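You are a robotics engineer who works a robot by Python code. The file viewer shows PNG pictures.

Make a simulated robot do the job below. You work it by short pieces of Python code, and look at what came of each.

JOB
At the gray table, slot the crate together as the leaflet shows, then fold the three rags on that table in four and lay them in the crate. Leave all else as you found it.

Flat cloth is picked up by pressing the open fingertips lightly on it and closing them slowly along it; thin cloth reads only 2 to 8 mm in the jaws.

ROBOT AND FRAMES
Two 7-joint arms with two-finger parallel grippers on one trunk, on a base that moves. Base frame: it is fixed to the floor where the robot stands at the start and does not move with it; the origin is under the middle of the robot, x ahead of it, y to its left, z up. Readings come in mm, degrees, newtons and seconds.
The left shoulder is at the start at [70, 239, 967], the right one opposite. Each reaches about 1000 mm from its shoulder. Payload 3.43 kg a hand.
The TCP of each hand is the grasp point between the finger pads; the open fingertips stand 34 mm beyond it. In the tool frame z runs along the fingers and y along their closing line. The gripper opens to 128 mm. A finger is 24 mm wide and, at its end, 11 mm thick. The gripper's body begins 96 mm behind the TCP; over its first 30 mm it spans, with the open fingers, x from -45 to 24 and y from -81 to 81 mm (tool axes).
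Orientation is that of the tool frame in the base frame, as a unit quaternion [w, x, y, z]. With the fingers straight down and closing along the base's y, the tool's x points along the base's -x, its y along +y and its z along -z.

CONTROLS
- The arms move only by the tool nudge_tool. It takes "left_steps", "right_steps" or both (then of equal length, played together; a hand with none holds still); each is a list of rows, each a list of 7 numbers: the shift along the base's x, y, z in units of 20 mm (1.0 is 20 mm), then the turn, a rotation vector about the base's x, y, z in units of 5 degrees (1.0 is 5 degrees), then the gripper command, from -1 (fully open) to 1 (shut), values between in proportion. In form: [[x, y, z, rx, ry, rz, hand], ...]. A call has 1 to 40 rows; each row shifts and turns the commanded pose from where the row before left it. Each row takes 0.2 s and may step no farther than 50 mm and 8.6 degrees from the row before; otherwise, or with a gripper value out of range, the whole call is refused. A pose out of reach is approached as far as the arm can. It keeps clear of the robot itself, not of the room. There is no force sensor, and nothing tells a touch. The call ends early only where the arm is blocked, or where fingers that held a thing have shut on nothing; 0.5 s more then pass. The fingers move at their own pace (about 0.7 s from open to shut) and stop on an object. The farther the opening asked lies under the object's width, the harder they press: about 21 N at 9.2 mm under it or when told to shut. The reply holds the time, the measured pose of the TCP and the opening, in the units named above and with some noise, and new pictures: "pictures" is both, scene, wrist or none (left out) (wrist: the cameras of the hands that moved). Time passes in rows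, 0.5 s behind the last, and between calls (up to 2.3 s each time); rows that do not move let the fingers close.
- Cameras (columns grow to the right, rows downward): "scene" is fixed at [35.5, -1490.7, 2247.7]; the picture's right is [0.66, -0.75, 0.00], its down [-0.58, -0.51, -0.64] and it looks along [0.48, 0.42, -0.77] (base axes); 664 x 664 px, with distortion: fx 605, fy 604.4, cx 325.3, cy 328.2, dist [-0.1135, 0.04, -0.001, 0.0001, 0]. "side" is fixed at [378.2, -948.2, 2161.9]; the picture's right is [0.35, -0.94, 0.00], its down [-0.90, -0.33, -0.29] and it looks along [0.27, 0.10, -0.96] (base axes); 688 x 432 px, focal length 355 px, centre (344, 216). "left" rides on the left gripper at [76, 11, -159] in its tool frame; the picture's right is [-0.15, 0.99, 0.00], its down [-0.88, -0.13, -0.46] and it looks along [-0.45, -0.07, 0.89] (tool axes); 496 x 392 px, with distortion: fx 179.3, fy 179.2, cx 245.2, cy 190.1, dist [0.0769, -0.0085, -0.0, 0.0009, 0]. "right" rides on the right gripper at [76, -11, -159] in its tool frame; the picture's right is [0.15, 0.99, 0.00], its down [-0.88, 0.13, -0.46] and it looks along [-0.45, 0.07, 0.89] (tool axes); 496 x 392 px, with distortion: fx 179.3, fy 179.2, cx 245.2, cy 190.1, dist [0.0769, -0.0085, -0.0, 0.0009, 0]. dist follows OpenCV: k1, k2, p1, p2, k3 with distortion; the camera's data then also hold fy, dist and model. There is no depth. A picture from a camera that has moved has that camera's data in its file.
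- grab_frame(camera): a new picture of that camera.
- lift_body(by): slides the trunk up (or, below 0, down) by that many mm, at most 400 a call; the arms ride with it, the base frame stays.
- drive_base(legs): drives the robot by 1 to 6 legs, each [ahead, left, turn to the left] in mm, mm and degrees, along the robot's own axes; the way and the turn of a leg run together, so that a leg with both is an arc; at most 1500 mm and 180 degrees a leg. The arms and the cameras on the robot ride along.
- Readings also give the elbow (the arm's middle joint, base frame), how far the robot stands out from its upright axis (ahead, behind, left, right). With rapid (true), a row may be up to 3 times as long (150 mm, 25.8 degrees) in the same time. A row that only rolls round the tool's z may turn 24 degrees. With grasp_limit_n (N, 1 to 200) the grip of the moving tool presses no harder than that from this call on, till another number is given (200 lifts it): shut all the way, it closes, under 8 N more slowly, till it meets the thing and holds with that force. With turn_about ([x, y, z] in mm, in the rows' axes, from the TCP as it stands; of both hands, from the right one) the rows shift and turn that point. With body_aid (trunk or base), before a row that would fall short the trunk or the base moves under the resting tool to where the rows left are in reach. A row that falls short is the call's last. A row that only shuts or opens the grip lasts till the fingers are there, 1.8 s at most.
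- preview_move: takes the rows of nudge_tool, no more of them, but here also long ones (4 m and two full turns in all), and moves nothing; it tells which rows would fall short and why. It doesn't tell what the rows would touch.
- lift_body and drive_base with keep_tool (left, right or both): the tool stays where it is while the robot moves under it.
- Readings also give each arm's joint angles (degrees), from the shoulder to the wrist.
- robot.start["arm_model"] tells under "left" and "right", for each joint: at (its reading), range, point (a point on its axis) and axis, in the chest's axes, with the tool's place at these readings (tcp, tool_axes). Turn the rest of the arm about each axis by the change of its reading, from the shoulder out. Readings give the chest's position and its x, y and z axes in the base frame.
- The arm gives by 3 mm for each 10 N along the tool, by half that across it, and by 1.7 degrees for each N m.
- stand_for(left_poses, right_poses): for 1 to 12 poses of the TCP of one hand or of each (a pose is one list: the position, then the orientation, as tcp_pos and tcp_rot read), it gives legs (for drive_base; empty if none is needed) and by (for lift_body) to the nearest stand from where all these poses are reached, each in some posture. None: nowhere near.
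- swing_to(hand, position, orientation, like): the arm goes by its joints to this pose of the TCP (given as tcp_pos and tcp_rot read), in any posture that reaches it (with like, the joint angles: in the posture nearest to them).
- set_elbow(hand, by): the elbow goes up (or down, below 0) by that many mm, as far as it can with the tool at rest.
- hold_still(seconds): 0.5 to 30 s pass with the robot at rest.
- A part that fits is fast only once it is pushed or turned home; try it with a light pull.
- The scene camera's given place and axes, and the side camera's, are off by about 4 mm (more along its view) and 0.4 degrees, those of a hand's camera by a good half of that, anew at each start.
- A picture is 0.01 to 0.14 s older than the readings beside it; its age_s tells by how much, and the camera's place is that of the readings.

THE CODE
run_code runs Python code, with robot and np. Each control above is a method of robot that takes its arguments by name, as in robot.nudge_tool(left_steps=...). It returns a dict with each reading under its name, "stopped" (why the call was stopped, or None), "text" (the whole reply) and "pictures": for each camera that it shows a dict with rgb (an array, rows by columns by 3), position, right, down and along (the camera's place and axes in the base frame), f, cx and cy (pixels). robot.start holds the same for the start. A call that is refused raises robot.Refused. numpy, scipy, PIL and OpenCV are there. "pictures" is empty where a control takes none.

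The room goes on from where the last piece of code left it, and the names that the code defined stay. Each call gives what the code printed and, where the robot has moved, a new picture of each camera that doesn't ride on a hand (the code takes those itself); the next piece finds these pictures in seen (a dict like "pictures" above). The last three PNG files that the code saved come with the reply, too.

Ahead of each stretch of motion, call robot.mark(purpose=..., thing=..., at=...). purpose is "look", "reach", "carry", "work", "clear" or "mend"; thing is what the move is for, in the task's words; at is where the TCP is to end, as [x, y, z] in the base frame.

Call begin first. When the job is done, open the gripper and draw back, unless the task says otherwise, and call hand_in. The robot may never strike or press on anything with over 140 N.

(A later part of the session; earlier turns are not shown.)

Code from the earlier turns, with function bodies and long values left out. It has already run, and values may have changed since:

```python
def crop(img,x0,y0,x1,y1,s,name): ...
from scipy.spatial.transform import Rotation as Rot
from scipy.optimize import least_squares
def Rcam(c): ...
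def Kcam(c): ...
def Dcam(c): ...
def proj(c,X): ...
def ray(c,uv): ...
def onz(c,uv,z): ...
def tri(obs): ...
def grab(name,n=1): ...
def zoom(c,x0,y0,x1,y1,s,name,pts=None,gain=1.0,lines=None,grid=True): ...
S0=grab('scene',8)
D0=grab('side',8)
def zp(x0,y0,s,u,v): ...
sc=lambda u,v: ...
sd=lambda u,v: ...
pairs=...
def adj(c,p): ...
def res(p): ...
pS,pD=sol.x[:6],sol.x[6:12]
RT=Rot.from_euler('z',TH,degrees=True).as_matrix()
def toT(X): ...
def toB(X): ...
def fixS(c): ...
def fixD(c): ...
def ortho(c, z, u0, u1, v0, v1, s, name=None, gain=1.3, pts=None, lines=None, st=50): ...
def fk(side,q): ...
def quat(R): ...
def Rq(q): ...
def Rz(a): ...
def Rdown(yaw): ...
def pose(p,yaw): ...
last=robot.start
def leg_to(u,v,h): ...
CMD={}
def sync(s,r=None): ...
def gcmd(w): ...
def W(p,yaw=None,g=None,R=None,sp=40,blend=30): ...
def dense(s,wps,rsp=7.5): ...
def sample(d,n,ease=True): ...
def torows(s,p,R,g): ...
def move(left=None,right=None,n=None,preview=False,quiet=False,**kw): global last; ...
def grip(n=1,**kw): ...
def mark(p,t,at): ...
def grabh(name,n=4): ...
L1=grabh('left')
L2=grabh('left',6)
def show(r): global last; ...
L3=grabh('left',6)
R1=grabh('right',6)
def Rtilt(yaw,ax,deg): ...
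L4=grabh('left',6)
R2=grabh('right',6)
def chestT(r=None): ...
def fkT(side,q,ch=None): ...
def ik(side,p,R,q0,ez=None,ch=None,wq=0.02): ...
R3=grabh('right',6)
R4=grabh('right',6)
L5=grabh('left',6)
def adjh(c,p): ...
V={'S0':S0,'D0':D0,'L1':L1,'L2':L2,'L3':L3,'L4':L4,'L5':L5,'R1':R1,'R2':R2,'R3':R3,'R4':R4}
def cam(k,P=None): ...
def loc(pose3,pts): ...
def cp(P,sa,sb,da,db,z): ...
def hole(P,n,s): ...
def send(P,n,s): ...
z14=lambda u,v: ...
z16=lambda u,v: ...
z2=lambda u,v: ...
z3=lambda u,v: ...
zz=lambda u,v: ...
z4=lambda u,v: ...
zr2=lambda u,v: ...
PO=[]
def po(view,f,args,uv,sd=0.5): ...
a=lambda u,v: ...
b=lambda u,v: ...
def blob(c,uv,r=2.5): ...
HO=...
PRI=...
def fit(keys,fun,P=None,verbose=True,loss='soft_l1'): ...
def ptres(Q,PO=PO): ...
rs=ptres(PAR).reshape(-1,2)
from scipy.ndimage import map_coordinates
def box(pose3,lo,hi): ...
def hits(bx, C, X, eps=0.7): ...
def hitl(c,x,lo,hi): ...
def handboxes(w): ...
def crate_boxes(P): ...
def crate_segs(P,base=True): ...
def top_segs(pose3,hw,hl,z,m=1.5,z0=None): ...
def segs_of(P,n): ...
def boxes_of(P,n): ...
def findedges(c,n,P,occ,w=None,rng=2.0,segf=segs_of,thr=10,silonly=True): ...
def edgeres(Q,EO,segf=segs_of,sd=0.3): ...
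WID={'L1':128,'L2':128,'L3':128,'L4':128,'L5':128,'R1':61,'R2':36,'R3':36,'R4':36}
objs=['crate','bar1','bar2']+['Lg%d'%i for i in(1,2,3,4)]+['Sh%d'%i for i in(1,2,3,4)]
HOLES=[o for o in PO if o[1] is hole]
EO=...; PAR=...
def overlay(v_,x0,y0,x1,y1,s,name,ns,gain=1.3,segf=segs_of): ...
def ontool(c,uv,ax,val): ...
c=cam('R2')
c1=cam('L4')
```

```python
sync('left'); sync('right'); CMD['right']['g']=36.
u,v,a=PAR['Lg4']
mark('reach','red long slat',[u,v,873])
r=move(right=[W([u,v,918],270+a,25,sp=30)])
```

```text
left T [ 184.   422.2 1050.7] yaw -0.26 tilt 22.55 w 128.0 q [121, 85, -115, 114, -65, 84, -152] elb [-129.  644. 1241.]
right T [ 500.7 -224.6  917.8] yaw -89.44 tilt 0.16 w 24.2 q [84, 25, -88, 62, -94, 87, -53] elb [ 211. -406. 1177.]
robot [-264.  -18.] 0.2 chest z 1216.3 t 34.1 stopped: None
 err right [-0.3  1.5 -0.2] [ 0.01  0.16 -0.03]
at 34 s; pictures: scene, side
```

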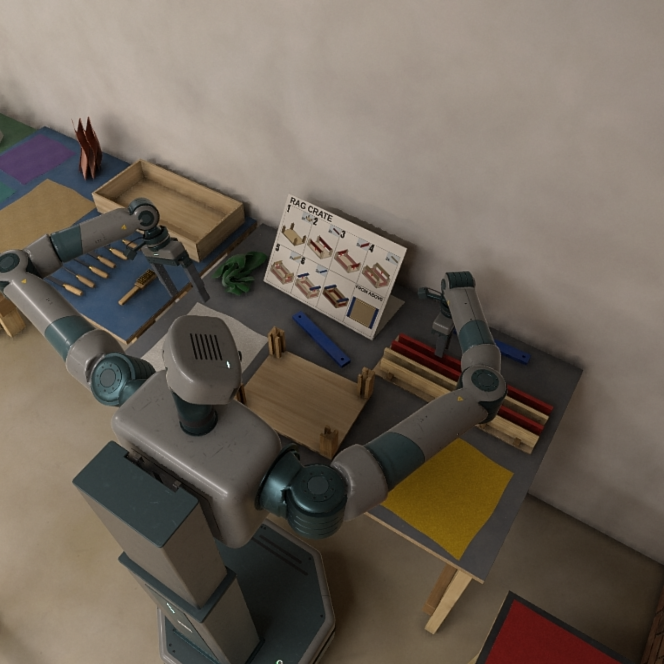

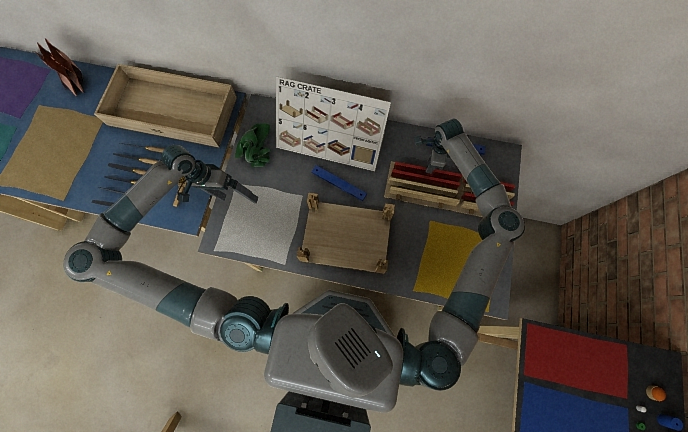

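```python
V['R5']=grabh('right',6); WID['R5']=24.2
HC={}
for t,nm in(('L','left'),('R','right')):
    ks=[k for k in V if k[0]==t]
    Ms=[Rcam(V[k])@V[k]['Rt'] for k in ks]; M=Rot.from_matrix(Ms).mean().as_matrix()
    offs=[(V[k]['position']-V[k]['tcp'])@(Rcam(V[k]).T@M) for k in ks]
    print(nm,np.round(offs,2),[np.degrees(Rot.from_matrix(m@M.T).as_rotvec()).round(2) for m in Ms])
    HC[nm]=(M,np.median(offs,0))
occ=sum([boxes_of(PAR,n) for n in objs],[])
E=[('R5',n,findedges(cam('R5'),n,PAR,occ,24.2,rng=2.0)) for n in ['Lg1','Lg2','Lg3','Lg4']]
Q=fit(['Lg3','Lg4'],lambda Q:edgeres(Q,E),loss='cauchy')
overlay('R5',150,0,360,240,4,'b.png',objs[2:])
```

```text
left [[  77.5    11.94 -159.1 ]
 [  77.33   12.04 -158.92]
 [  77.37   12.02 -159.05]
 [  77.5    12.13 -159.23]
 [  77.34   12.   -159.38]] [array([-0.02,  0.01, -0.02]), array([ 0.02, -0.03, -0.02]), array([0.04, 0.01, 0.  ]), array([-0.04, -0.02,  0.1 ]), array([ 0.  ,  0.03, -0.05])]
right [[  76.63  -10.49 -159.66]
 [  75.63  -10.84 -159.95]
 [  75.53  -11.22 -159.98]
 [  75.4   -11.02 -159.84]
 [  75.39  -11.07 -159.96]] [array([ 0.05, -0.03,  0.02]), array([-0.06,  0.02,  0.06]), array([-0.02, -0.01, -0.01]), array([-0.05,  0.01, -0.01]), array([ 0.08,  0.01, -0.05])]
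Lg3 [ 465.38 -221.22   -0.44] +- [ 0.44 30.    0.29]
Lg4 [ 500.94 -226.14    0.37] +- [0.19 0.11 0.14]
cost 15.4 n 83
at 34 s; pictures: b.png
```

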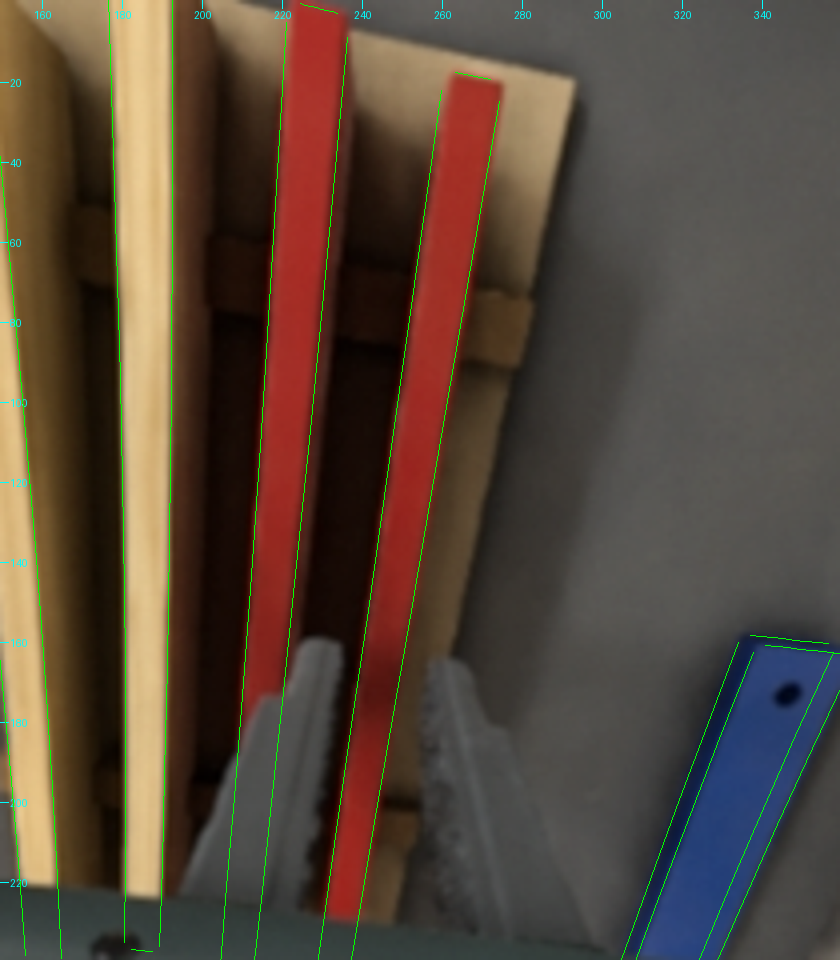

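```python
def resync(s,rot=True,k=1.0):
    c=robot.grab_frame(camera=s)['pictures'][s]; M,off=HC[s]
    U,_,Vt=np.linalg.svd(Rcam(c)); R=(U@Vt).T@M
    p=toT(np.array(c['position'])-R@off)
    print('resync',s,(p-CMD[s]['p']).round(2),(RT.T@np.degrees(Rot.from_matrix(R@CMD[s]['R'].T).as_rotvec())).round(2))
    CMD[s]['p']=CMD[s]['p']+k*(p-CMD[s]['p'])
    if rot: CMD[s]['R']=Rot.from_rotvec(k*Rot.from_matrix(R@CMD[s]['R'].T).as_rotvec()).as_matrix()@CMD[s]['R']
_grabh=grabh
def grabh(name,n=5):
    c=_grabh(name,n); M,off=HC[name]; c['Rt']=Rcam(c).T@M; c['tcp']=c['position']-c['Rt']@off; return c
resync('right')
u,v,a=PAR['Lg4']; a=0.45
r=move(right=[W([u,v,873],270+a,sp=22)],quiet=True)
r=grip(right=0)
G0=grabh('right')
```

```text
resync right [-0.33  1.37 -0.18] [-0.07  0.14 -0.08]
 err right [ 0.2 -0.4  0.4] [ 0.15 -0.17  0.11]
left T [ 184.   422.1 1050.8] yaw -0.26 tilt 22.55 w 128.0 q [121, 85, -115, 114, -65, 84, -152] elb [-129.  644. 1241.]
right T [ 501.5 -226.2  873.5] yaw -89.60 tilt 0.11 w 11.2 q [81, 24, -89, 60, -96, 83, -54] elb [ 210. -402. 1153.]
robot [-264.  -18.] 0.2 chest z 1216.3 t 36.2 stopped: None
at 36 s; pictures: scene, side
```

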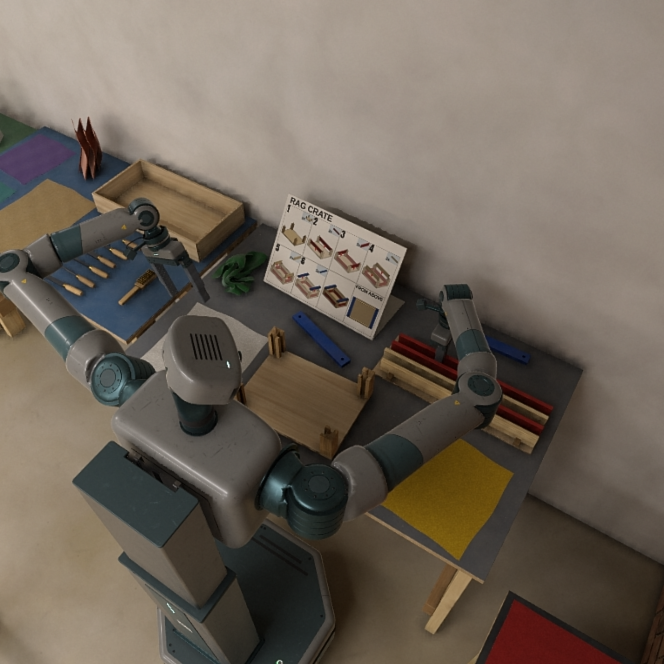

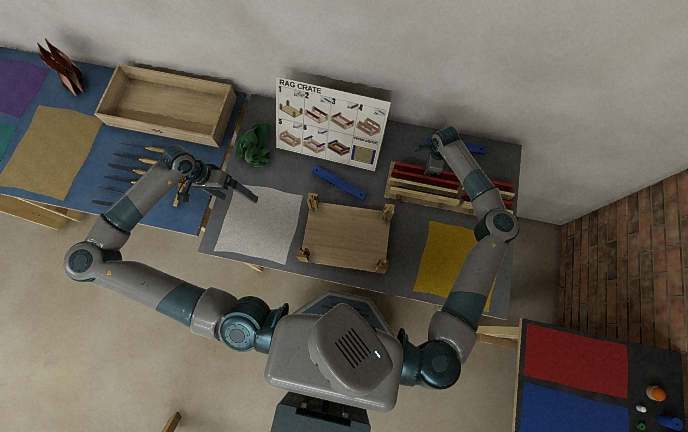

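```python
def slot(which):
    a,b={'back':(103,0),'front':(-103,0),'left':(0,143),'right':(0,-143)}[which]
    return loc(PAR['crate'],[a,b,0])[0][:2]
s=slot('back'); ca=PAR['crate'][2]
mark('carry','red long slat',[*s,881.5])
u,v,a=PAR['Lg4']
r=move(right=[W([u,v,955],270+a,sp=28,blend=25),W([390,-180,1008],272,blend=60),W([*s,1008],270+ca,blend=8),W([*s,997],270+ca,sp=15)])
V['R6']=grabh('right'); WID['R6']=11; V['L6']=grabh('left'); WID['L6']=128
def checkcrate(v_,extra=[]):
    occ=boxes_of(PAR,'crate')+extra
    for it in range(2):
        E=[(v_,'crate',findedges(cam(v_),'crate',PAR,occ,WID[v_],rng=2.0))]
        Q=fit(['crate'],lambda Q:edgeres(Q,E),loss='cauchy',verbose=it==1)
    return Q
Q=checkcrate('R6',[box([*s,ca],(-7,-135,948),(7,135,996))])
overlay('R6',120,0,380,250,4,'a.png',['crate'])
```

```text
STOPPED clock: 39.4
left_tcp_pos: [632.2, -467.5, 1050.9]
left_tcp_rot: [0.013, -0.068, 0.979, -0.194]
left_gripper_width: 128.0
left_joint angles: [121.4, 84.5, -114.7, 114.4, -65.2, 83.7, -151.4]
left_elbow: [291.0, -292.0, 1241.0]
right_tcp_pos: [781.6, -829.5, 999.0]
right_tcp_rot: [0.002, 0.631, 0.776, 0.002]
right_gripper_width: 0.0
right_joint angles: [90.0, 9.7, -86.7, 98.5, -90.0, 93.1, -4.5]
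right_elbow: [787.0, -1170.0, 1218.0]
right joints allow a turn about the tool's z of: [180.0, -160.0]
trunk travel left (down, up): [-696.0, 244.0]
robot x, y, heading: [250.8, -966.3, 8.4]
stands out: [610.0, 300.0, 740.0, 330.0]
chest position: [257.4, -965.1, 1215.8]
chest axes: [[0.9889, 0.1483, -0.0036], [-0.1483, 0.9889, -0.0019], [0.0033, 0.0024, 1.0]]
stopped in row 14 (right hand): the held thing left the tool; the commanded pose is now the measured one
left T [ 184.2  421.5 1050.9] yaw -0.26 tilt 22.41 w 128.0 q [121, 84, -115, 114, -65, 84, -151] elb [-128.  644. 1241.]
right T [280.4  41.9 999. ] yaw -86.43 tilt 0.32 w 0.0 q [90, 10, -87, 98, -90, 93, -4] elb [ 237. -296. 1218.]
robot [-264.  -18.] 0.2 chest z 1215.8 t 39.4 stopped: stopped in row 14 (right hand): the held thing left the tool; the commanded pose is now the measured one
 err right [ 0.1 -0.9  2. ] [-0.01 -0.32 -0.14]
crate [177.43  35.73   3.48] +- [0.17 0.16 0.06]
cost 2.7 n 48
at 40 s; pictures: scene, side, a.png
```

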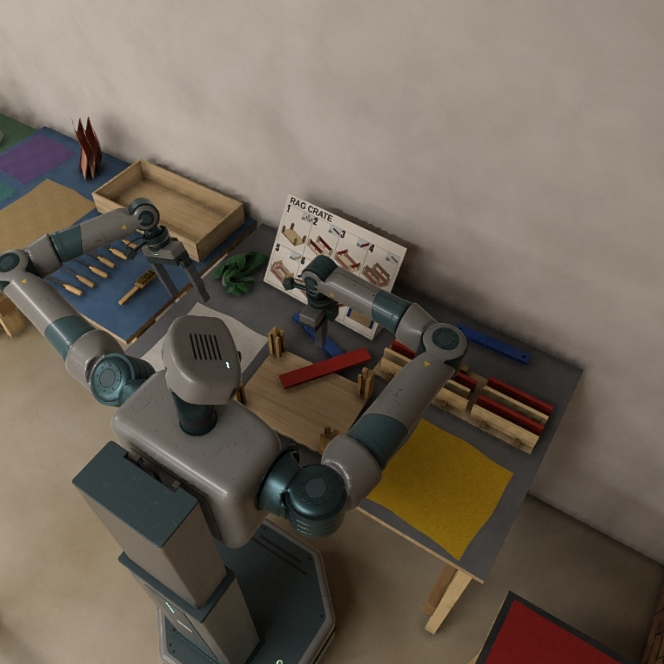

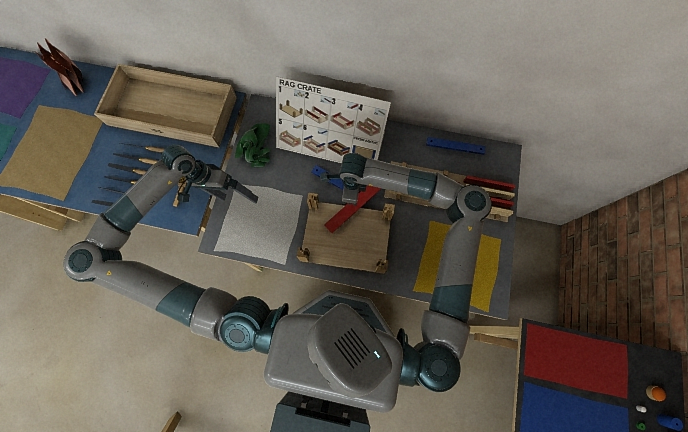

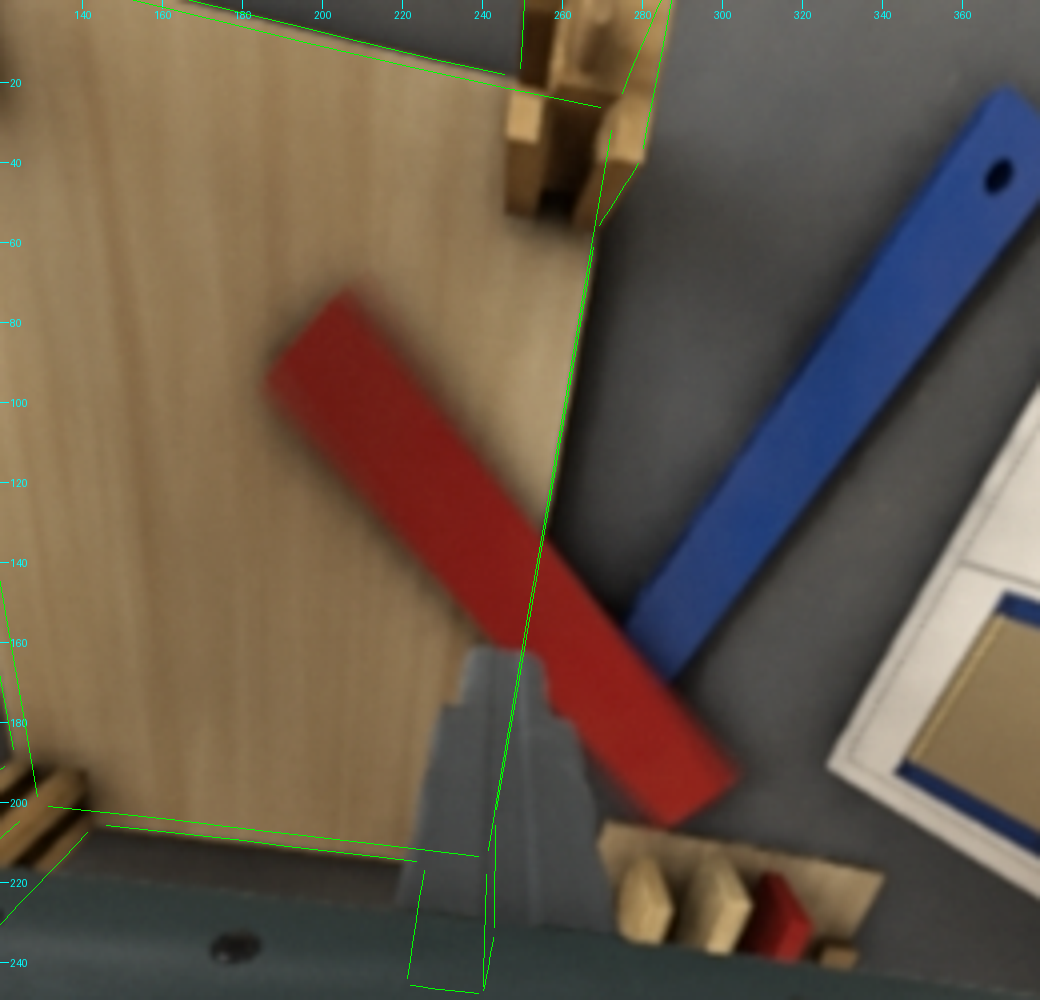

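```python
def pegpts(P,zs): return [loc(P['crate'],[sa*103,sb*143,z])[0] for sa in(-1,1) for sb in(-1,1) for z in zs]
for k,(box_,nm) in {'L2':((395,0,470,60),'a.png'),'L4':((40,55,180,130),'b.png')}.items():
    c=cam(k); zoom(c,*box_,12 if k=='L2' else 8,nm,gain=1.4,pts=proj(c,toB(pegpts(PAR,[925.5,935.5,945.5,955.5,965.5]))))
zoom(G0,150,0,360,240,4,'c.png',gain=1.3)
print(toT(G0['tcp']))
```

```text
[ 501.34984386 -226.27328272  873.55254444]
at 40 s; pictures: a.png, b.png, c.png
```

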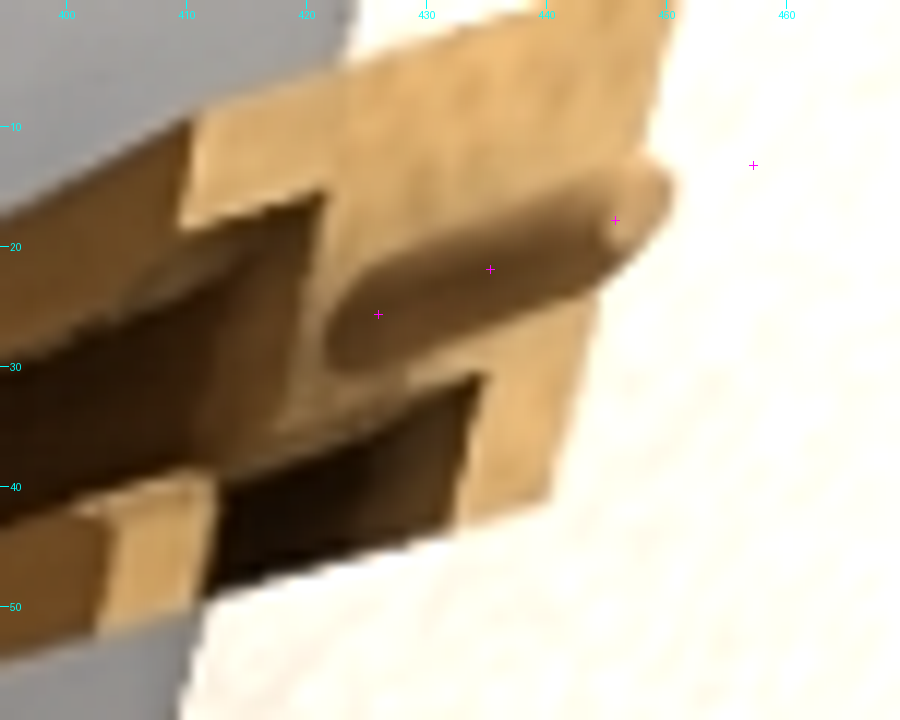

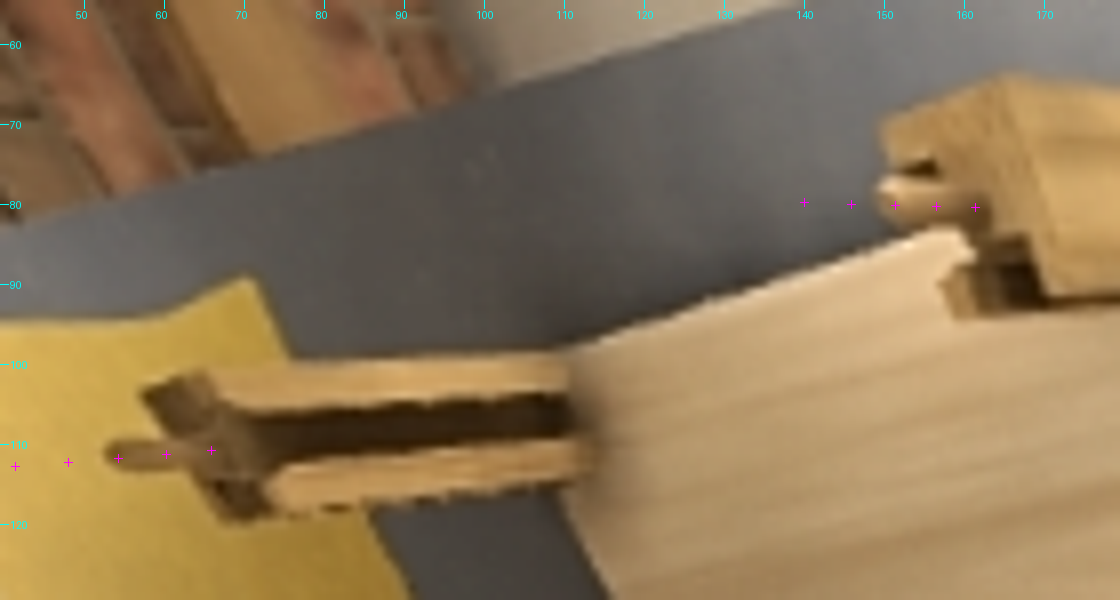

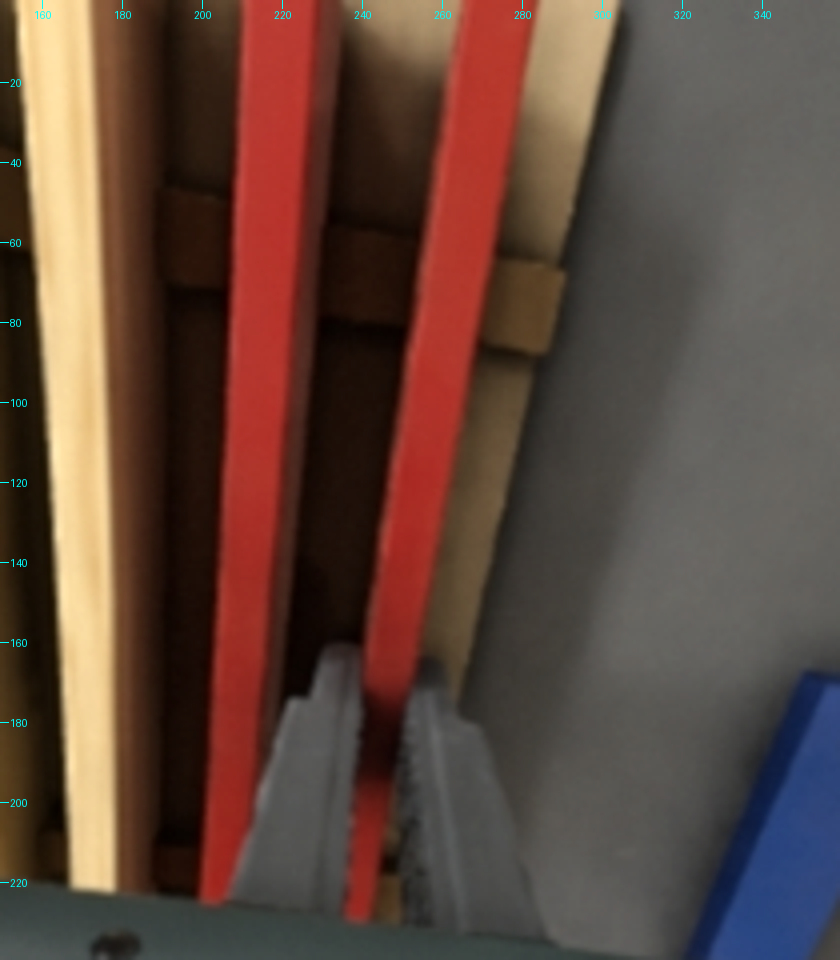

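```python
sync('right'); CMD['right']['g']=0.; resync('right'); resync('left')
V['S1']=grab('scene',4); V['D1']=grab('side',4)
c=cam('R6'); zq=lambda u,v: zp(120,0,4,u,v)
cs=toT(onz(c,[zq(347,290),zq(265,383),zq(740,776),zq(668,828)],846)); print(cs.round(1))
ctr=cs.mean(0); d=(cs[0]+cs[1]-cs[2]-cs[3]); PAR['flat']=np.array([ctr[0],ctr[1],np.degrees(np.arctan2(-d[0],d[1]))]); PAR['fdim']=np.array([45,268,846.])
def segf2(P,n):
    if n=='flat': return top_segs(P[n],P['fdim'][0]/2,P['fdim'][1]/2,P['fdim'][2],3,P['fdim'][2]-12)
    return segs_of(P,n)
PRI['fdim']=(np.array([45,268,846.]),np.array([3,.5,.7]))
for it in range(3):
    fb=box(PAR['flat'],(-22.5,-134,834),(22.5,134,846)); occ=boxes_of(PAR,'crate')+[fb]
    E=[(v_,n,findedges(cam(v_),n,PAR,occ,w,rng=2.0,segf=segf2)) for v_,w in(('R6',0),('L6',128),('S1',None)) for n in('flat','crate','bar1')]
    PAR=fit(['flat','fdim','crate','bar1'],lambda Q:edgeres(Q,E,segf2),loss='cauchy',verbose=it==2)
overlay('R6',160,0,400,230,4,'a.png',['flat','bar1'],segf=segf2); overlay('L6',50,50,300,260,4,'b.png',['flat','bar1','crate'],segf=segf2)
```

```text
resync right [-0.24  0.2  -0.05] [0.08 0.02 0.11]
resync left [-0.25  1.12 -0.29] [-0.06 -0.   -0.04]
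[[205.2 132.3 846. ]
 [178.   96.6 846. ]
 [417.1 -25.2 846. ]
 [392.2 -61.8 846. ]]
flat [297.02  34.65  54.81] +- [0.23 0.23 0.23]
fdim [ 44.01 267.76 846.42] +- [0.48 0.35 0.33]
crate [177.48  35.88   3.56] +- [0.09 0.13 0.03]
bar1 [387.54 111.55 -18.36] +- [0.21 0.14 0.19]
cost 125.7 n 438
at 40 s; pictures: a.png, b.png
```

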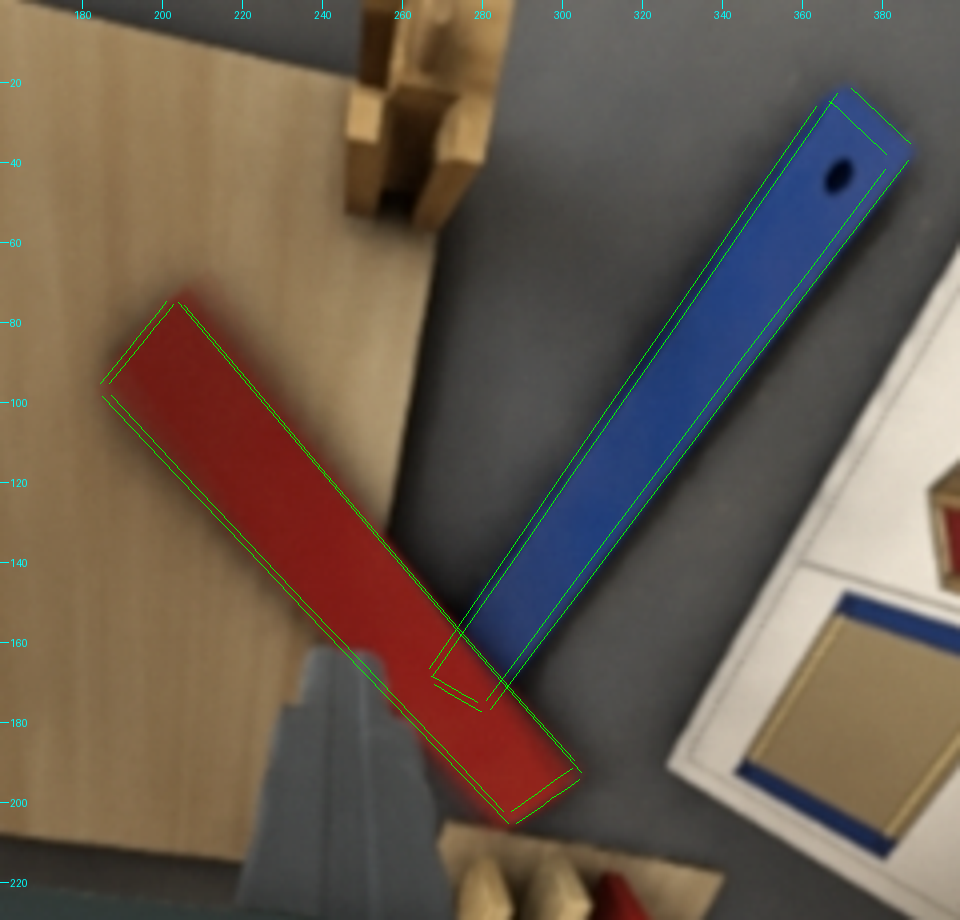

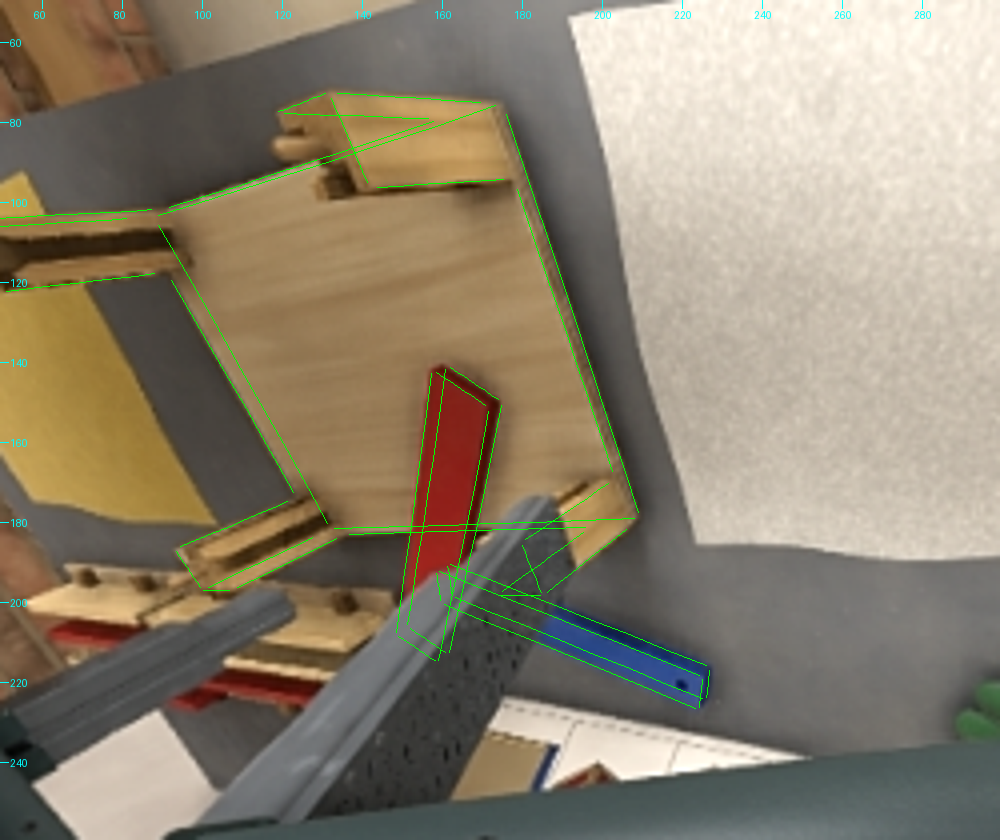

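```python
def ikpath(side,wps,n=12,q0=None):
    d=dense(side,wps); p,R,g=sample(d,n); q=np.array(q0 if q0 is not None else last[side+'_joint angles'],float); mx=0
    for a,b in zip(p,R):
        q,e,el=ik(side,a,b,q); mx=max(mx,e)
    return q.round(),round(mx,1),el.round()
def handover(C,al,rho,og=-30,ot=15):
    d=np.array([-np.sin(np.radians(al)),np.cos(np.radians(al)),0])
    Rg=Rtilt(270+al,d,-rho)         # giver
    zg=RT.T@Rg[:,2]
    Rt_=Rtilt(90+al,d,90-rho); zt=RT.T@Rt_[:,2]
    pg=C+og*d-zg*30.5; pt=C+ot*d-zt*20
    return pg,Rg,pt,Rt_,zg,zt,d
for C,al,rho in [([270,40,1030],45,60),([280,50,1030],30,55),([260,50,1030],55,70),([260,50,1040],55,90)]:
    pg,Rg,pt,Rt_,zg,zt,d=handover(np.array(C,float),al,rho)
    print(C,al,rho,zg.round(2),zt.round(2),zg@zt)
    print('  R',ikpath('right',[W([320,17,870],324.8),W(pg,R=Rg)]))
    print('  L',ikpath('left',[W([250,250,1100],60),W(pt-zt*70,R=Rt_),W(pt,R=Rt_)]))
```

```text
[270, 40, 1030] 45 60 [ 0.61  0.61 -0.5 ] [-0.35 -0.35 -0.87] 4.698520247946456e-16
  R (array([  70.,   35.,  -78.,  139., -151.,   68.,  -29.]), np.float64(0.0), array([ 160., -475., 1101.]))
  L (array([ 116.,   28., -123.,   99.,  -37.,   63.,    2.]), np.float64(0.0), array([ 168.,  401., 1369.]))
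[280, 50, 1030] 30 55 [ 0.71  0.41 -0.57] [-0.5  -0.29 -0.82] 1.1878769797593134e-16
  R (array([  78.,   25.,  -84.,  139., -151.,   89.,  -11.]), np.float64(0.0), array([ 205., -405., 1136.]))
  L (array([ 111.,   24., -121.,   88.,  -33.,   77.,  -16.]), np.float64(0.0), array([ 188.,  379., 1342.]))
[260, 50, 1030] 55 70 [ 0.54  0.77 -0.34] [-0.2  -0.28 -0.94] 5.0828635343265006e-17
  R (array([  60.,   40.,  -73.,  137., -156.,   49.,  -40.]), np.float64(0.0), array([ 119., -502., 1050.]))
  L (array([ 122.,   27., -127.,  109.,  -46.,   55.,   21.]), np.float64(0.0), array([ 149.,  400., 1409.]))
[260, 50, 1040] 55 90 [ 0.57  0.82 -0.  ] [ 0.  0. -1.] 2.220446049250313e-16
  R (array([  30.,   34.,  -50.,  133., -164.,   31.,  -59.]), np.float64(0.0), array([  13., -474.,  908.]))
  L (array([ 129.,   18., -127.,  114.,  -61.,   58.,   40.]), np.float64(0.0), array([ 143.,  335., 1461.]))
at 40 s; pictures: none, as the robot has not moved
```

```python
f=PAR['flat']; gp=loc(f,[0,-30,869.5])[0]
mark('mend','fallen red long slat',gp)
r=move(right=[W([gp[0],gp[1],915],270+f[2],66,blend=15),W(gp,sp=20)])
r=grip(right=0)
V['R7']=grabh('right'); zoom(V['R7'],120,0,380,250,3,'a.png',gain=1.3)
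pg,Rg,pt,Rt_,zg,zt,d=handover(np.array([340,50,1030.]),45,52)
print(ikpath('right',[W(gp+[0,0,100]),W(pg,R=Rg)])); print(ikpath('left',[W([280,270,1110],60),W(pt-zt*70,R=Rt_),W(pt,R=Rt_)]))
```

```text
left T [ 184.   422.2 1050.8] yaw -0.26 tilt 22.55 w 128.0 q [121, 85, -115, 114, -65, 84, -152] elb [-129.  644. 1241.]
right T [321.5  17.2 869.7] yaw -35.16 tilt 0.23 w 65.7 q [81, 11, -94, 91, -99, 84, -64] elb [ 230. -309. 1146.]
robot [-264.  -18.] 0.2 chest z 1215.8 t 42.4 stopped: None
 err right [ 0.  -0.2  0.2] [0.08 0.21 0.03]
left T [ 184.1  422.1 1050.7] yaw -0.26 tilt 22.55 w 128.0 q [121, 85, -115, 114, -65, 84, -152] elb [-128.  644. 1241.]
right T [321.7  17.7 869.6] yaw -35.16 tilt 0.16 w 44.3 q [81, 11, -94, 90, -99, 84, -64] elb [ 230. -309. 1146.]
robot [-264.  -18.] 0.2 chest z 1215.7 t 43.3 stopped: None
(array([  77.,   32.,  -78.,  124., -135.,   64.,  -39.]), np.float64(0.0), array([ 184., -452., 1137.]))
(array([ 109.,   25., -121.,   79.,  -29.,   75.,  -11.]), np.float64(0.0), array([ 192.,  381., 1326.]))
at 43 s; pictures: scene, side, a.png
```

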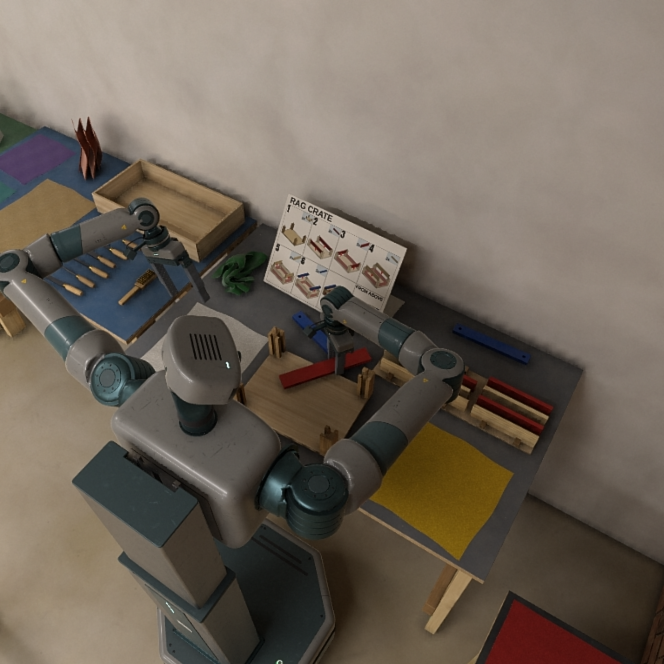

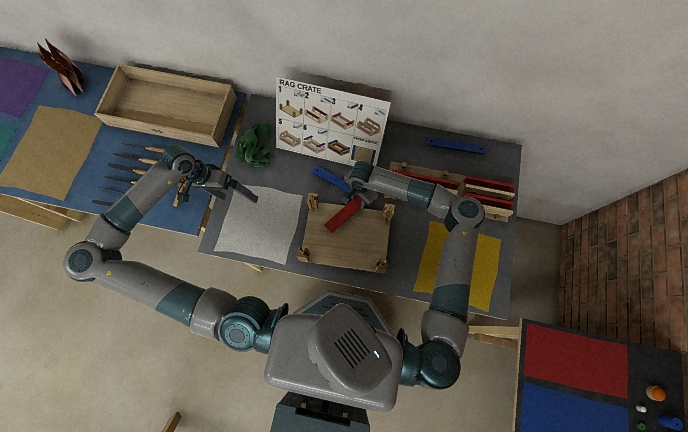

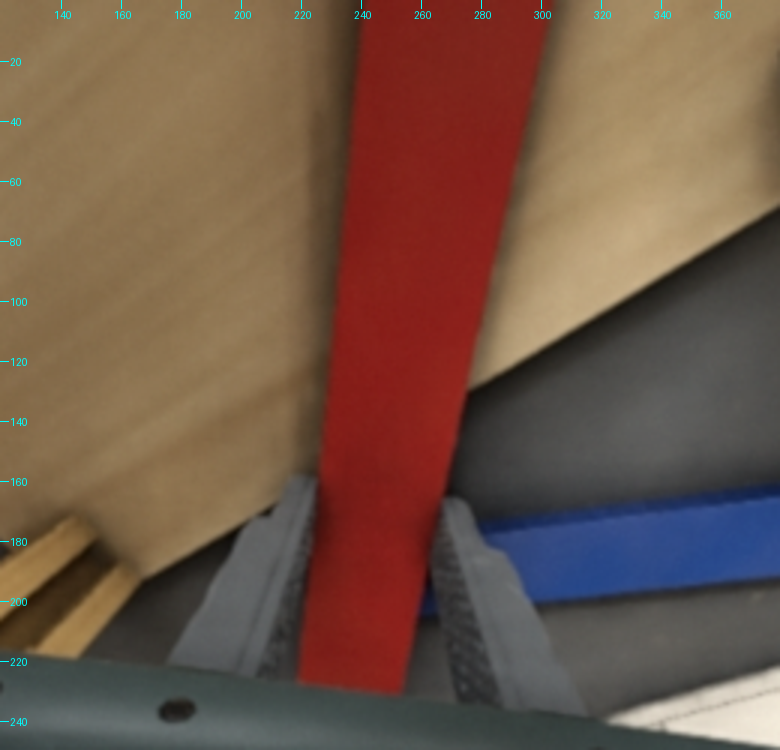

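```python
pg=pg+zg*0.9
mark('mend','red long slat, hand-over',pg)
wl=[W([250,300,1120],55,80),W(pt-zt*85,R=Rt_,g=40)]; wr=[W(gp+[0,0,110],sp=20),W(pg,R=Rg,sp=25)]
r=move(left=wl,right=wr,preview=True)
if 'every row' in r['text']:
    r=move(left=wl,right=wr)
    V['L7']=grabh('left'); V['R8']=grabh('right'); zoom(V['L7'],100,0,400,250,3,'a.png',gain=1.3); zoom(V['R8'],100,0,400,250,3,'b.png',gain=1.3)
```

```text
21 rows: every row is in reach
left T [ 375.1  106.8 1112.7] yaw 134.70 tilt 38.25 w 41.2 q [111, 25, -119, 68, -27, 88, -14] elb [ 184.  379. 1346.]
right T [ 345.4   12.  1047.9] yaw -44.97 tilt 52.09 w 44.3 q [77, 32, -78, 124, -136, 64, -38] elb [ 184. -453. 1140.]
robot [-264.  -18.] 0.2 chest z 1216.7 t 48.8 stopped: None
 err left [-0.   0.5 -0. ] [-0.01  0.33 -0.3 ]
 err right [ 0.7 -0.3 -0.3] [0.2  0.07 0.03]
at 49 s; pictures: scene, side, a.png, b.png
```

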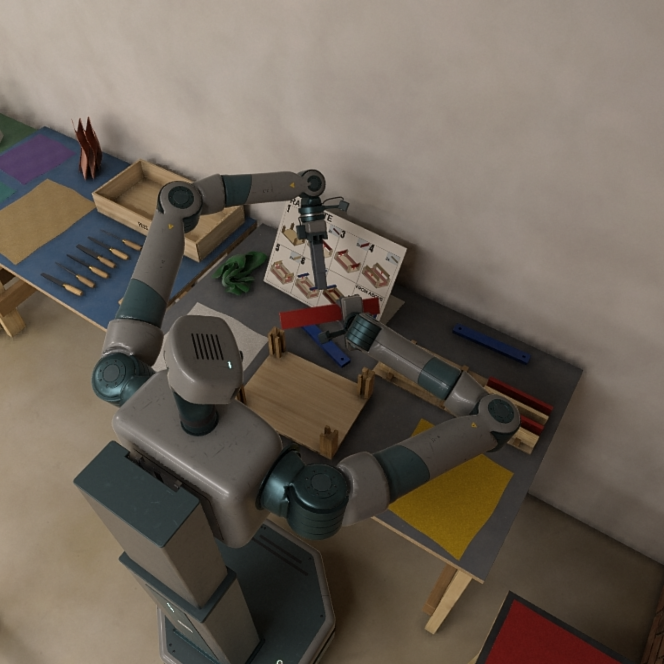

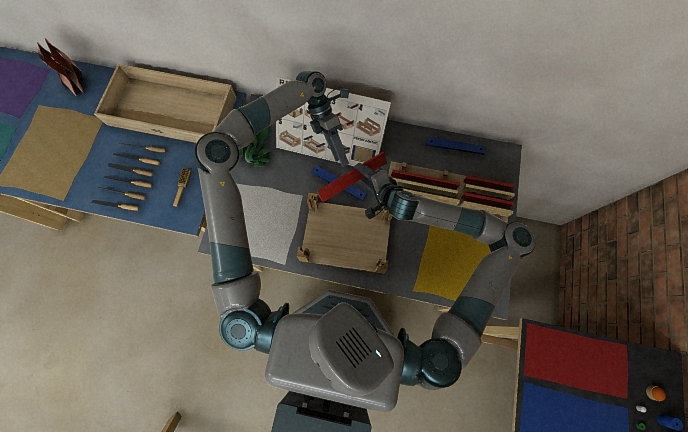

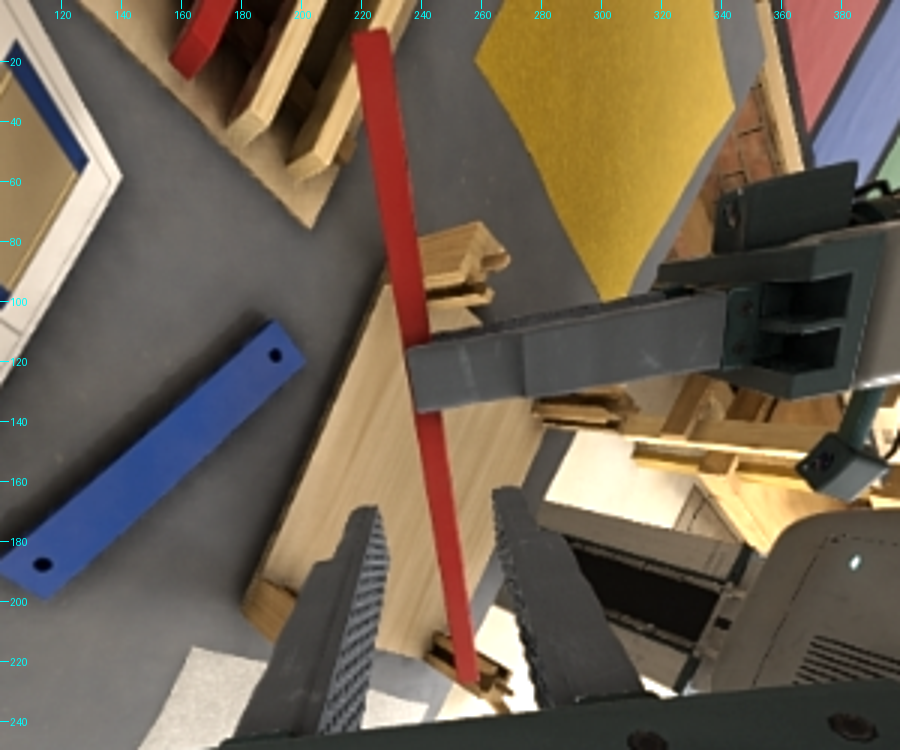

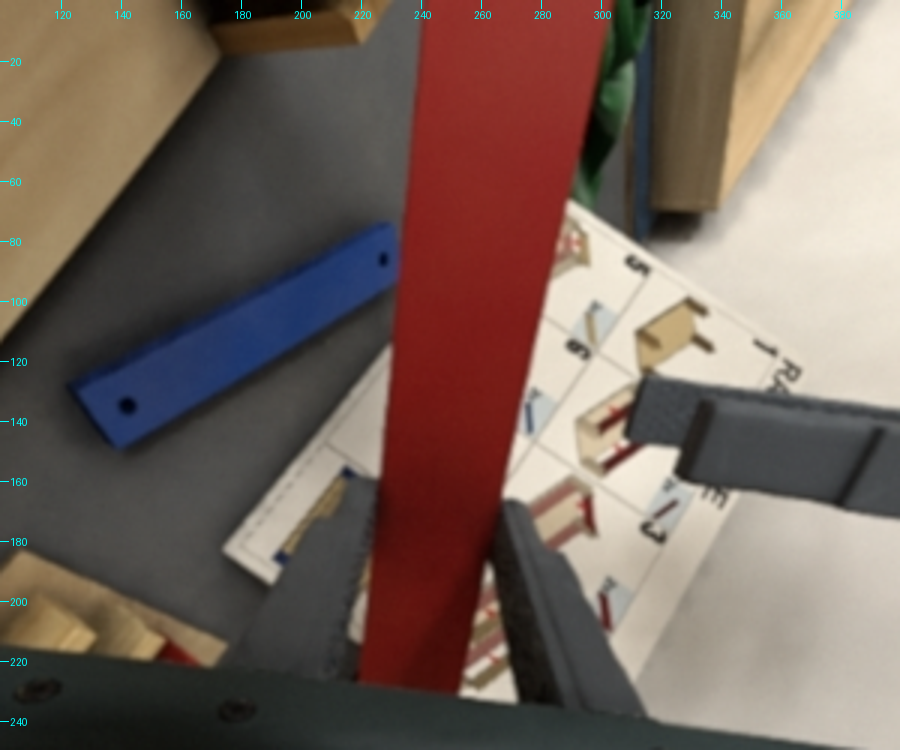

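```python
def box6_segs(dim):
    h=np.array(dim)/2; S=[]
    for ax in range(3):
        o=[k for k in range(3) if k!=ax]
        for s1 in(-1,1):
            for s2 in(-1,1):
                p=np.zeros(3);n=np.zeros(3);p[o[0]]=s1*h[o[0]];p[o[1]]=s2*h[o[1]];n[o[0]]=s1;n[o[1]]=s2
                a=p.copy();b=p.copy();a[ax]=-h[ax]+2.5;b[ax]=h[ax]-2.5;S.append([a,b,n])
    return np.array(S)
def handocc(h,w,C,X):
    ok=np.ones(len(X),bool)
    for lo,hi in handboxes(w): ok&=~hitl((C-h['tcp'])@h['Rt'],(X-h['tcp'])@h['Rt'],lo,hi)
    return ok
def edges6(c,p,R,dim,hands,rng=2.0,thr=10):
    # p,R in the base frame
    S=box6_segs(dim); Cl=(c['position']-p)@R; img=c['rgb'].astype(float); Hh,Ww=img.shape[:2]; out=[]
    for a,b,nn in S:
        faces=[np.sign(nn[k]*(Cl[k]-a[k])) for k in range(3) if nn[k]!=0]
        if max(faces)<=0 or min(faces)>0: continue
        uv=proj(c,np.array([a,b])@R.T+p); k=int(np.clip(np.linalg.norm(uv[1]-uv[0])/2.5,2,30))
        Xl=np.linspace(a,b,k); X=Xl@R.T+p; ok=((X-c['position'])@c['along'])>30
        for h,w in hands: ok&=handocc(h,w,c['position'],X)
        u0=proj(c,X); d=proj(c,X+(R@(b-a))*1e-3)-u0; d/=np.linalg.norm(d,axis=1)[:,None]; N=np.stack([-d[:,1],d[:,0]],1)
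        ok&=(u0[:,0]>3)&(u0[:,0]<Ww-4)&(u0[:,1]>3)&(u0[:,1]<Hh-4); ss=np.arange(-rng-.5,rng+.51,0.125)
        for j in np.where(ok)[0]:
            pr=0
            for o in(-0.7,0,0.7):
                pts=u0[j]+d[j]*o+ss[:,None]*N[j]; pr=pr+np.stack([map_coordinates(img[:,:,ch],[pts[:,1],pts[:,0]],order=1) for ch in range(3)],1)/3
            g=np.linalg.norm(pr[8:]-pr[:-8],axis=1); m=g.argmax()
            if g[m]<thr or m==0 or m==len(g)-1: continue
            wg=np.clip(g-0.6*g[m],0,None); a_=m;b_=m
            while a_>0 and wg[a_-1]>0: a_-=1
            while b_<len(g)-1 and wg[b_+1]>0: b_+=1
            s=(wg[a_:b_+1]*ss[4:-4][a_:b_+1]).sum()/wg[a_:b_+1].sum()
            out.append((*Xl[j],*(u0[j]+s*N[j]),*N[j],np.sqrt(min(1,5/k))))
    return np.array(out).reshape(-1,8)
def fit6(cams,p,R,dim,hands,sdp=(3,3,3,1.5,1.5,1.5),rngs=(3.5,2,1.3)):
    x=np.zeros(6); pose=lambda x:(p+R@x[:3],R@Rot.from_rotvec(np.radians(x[3:])).as_matrix())
    for rng in rngs:
        Es=[edges6(c,*pose(x),dim,hands,rng) for c in cams]
        def f(x):
            pp,RR=pose(x)
            return np.concatenate([((proj(c,E[:,:3]@RR.T+pp)-E[:,3:5])*E[:,5:7]).sum(1)*E[:,7]/0.25 for c,E in zip(cams,Es) if len(E)]+[x/np.array(sdp)])
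        s=least_squares(f,x,loss='soft_l1' if rng>2 else 'cauchy',f_scale=1.5); x=s.x
    sd=np.sqrt(np.diag(np.linalg.inv(s.jac.T@s.jac)))
    print('fit6 delta',x.round(2),'+-',sd.round(2),'n',[len(E) for E in Es],'med',np.median(np.abs(s.fun)).round(2))
    return pose(x)
def over6(c,p,R,dim,bx,s,name,extra=[],gain=1.3):
    ls=[proj(c,np.linspace(a,b,10)@R.T+p) for a,b,_ in box6_segs(dim)]+extra
    zoom(c,*bx,s,name,gain=gain,lines=ls)
# slat frame: x along the length, y across the thickness, z down the height (as the tool of the hand that takes it)
LD=(268,12,45); SD=(188,12,45)
pS6,RS6=fit6([cam('L7'),cam('R8')],toB([340,50,1030]),Rt_,LD,[(V['L7'],41),(V['R8'],44)])
over6(cam('L7'),pS6,RS6,LD,(180,0,320,250),4,'a.png')
```

```text
fit6 delta [-1.39 -1.33 -0.39  0.73 -0.02 -0.08] +- [0.14 0.1  0.14 0.27 0.12 0.05] n [64, 34] med 0.28
at 49 s; pictures: a.png
```

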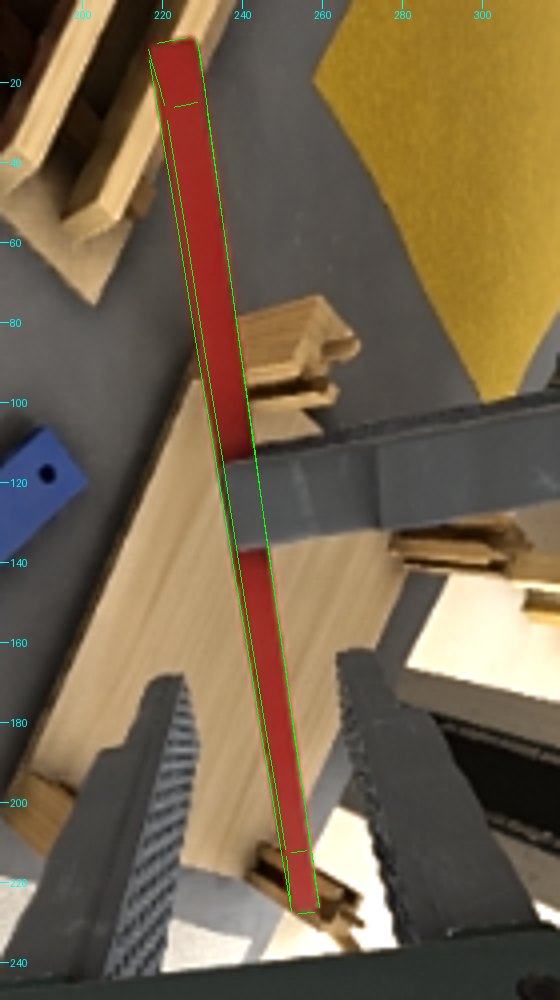

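```python
pt2=toT(pS6+RS6@np.array([-15,0,-20.])); Rt2=RS6
mark('mend','red long slat, hand-over',pt2)
r=move(left=[W(pt2,R=Rt2,g=30,sp=25)],preview=True)
if 'every row' in r['text']:
    r=move(left=[W(pt2,R=Rt2,g=30,sp=25)]); 
    if not any('out of reach' in k for k in r) and not r['stopped']:
        r=grip(left=0)
        V['L8']=grabh('left'); V['R9']=grabh('right')
        pS7,RS7=fit6([cam('L8'),cam('R9')],pS6,RS6,LD,[(V['L8'],11),(V['R9'],44)],sdp=(.3,1,1,1,1,1))
        print('in left tool',((pS7-V['L8']['tcp'])@V['L8']['Rt']).round(2),np.degrees(Rot.from_matrix(V['L8']['Rt'].T@RS7).as_rotvec()).round(2))
        over6(cam('L8'),pS7,RS7,LD,(150,0,350,250),3,'a.png');over6(cam('R9'),pS7,RS7,LD,(150,0,350,250),3,'b.png')
```

```text
5 rows: every row is in reach
left T [ 337.1   71.7 1045.4] yaw 134.89 tilt 37.36 w 30.4 q [109, 26, -121, 80, -30, 75, -10] elb [ 187.  384. 1330.]
right T [ 345.3   12.3 1047.7] yaw -44.97 tilt 52.09 w 44.3 q [77, 31, -78, 124, -136, 65, -38] elb [ 185. -453. 1140.]
robot [-264.  -18.] 0.2 chest z 1216.6 t 50.3 stopped: None
 err left [-0.8  0.6 -0. ] [ 0.12  0.26 -0.15]
left T [ 337.3   71.3 1045.4] yaw 134.77 tilt 37.49 w 11.2 q [109, 26, -121, 80, -30, 75, -10] elb [ 188.  384. 1329.]
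right T [ 345.7   12.  1047.5] yaw -45.06 tilt 52.17 w 44.3 q [77, 32, -78, 124, -136, 64, -38] elb [ 184. -453. 1139.]
robot [-264.  -18.] 0.2 chest z 1216.6 t 50.9 stopped: None
fit6 delta [ 0.   -0.72 -0.01  0.51 -0.05  0.61] +- [0.3  0.28 0.14 0.34 0.12 0.19] n [19, 30] med 0.29
in left tool [17.64 -0.26 19.75] [0.7  0.21 0.47]
at 51 s; pictures: scene, side, a.png, b.png
```

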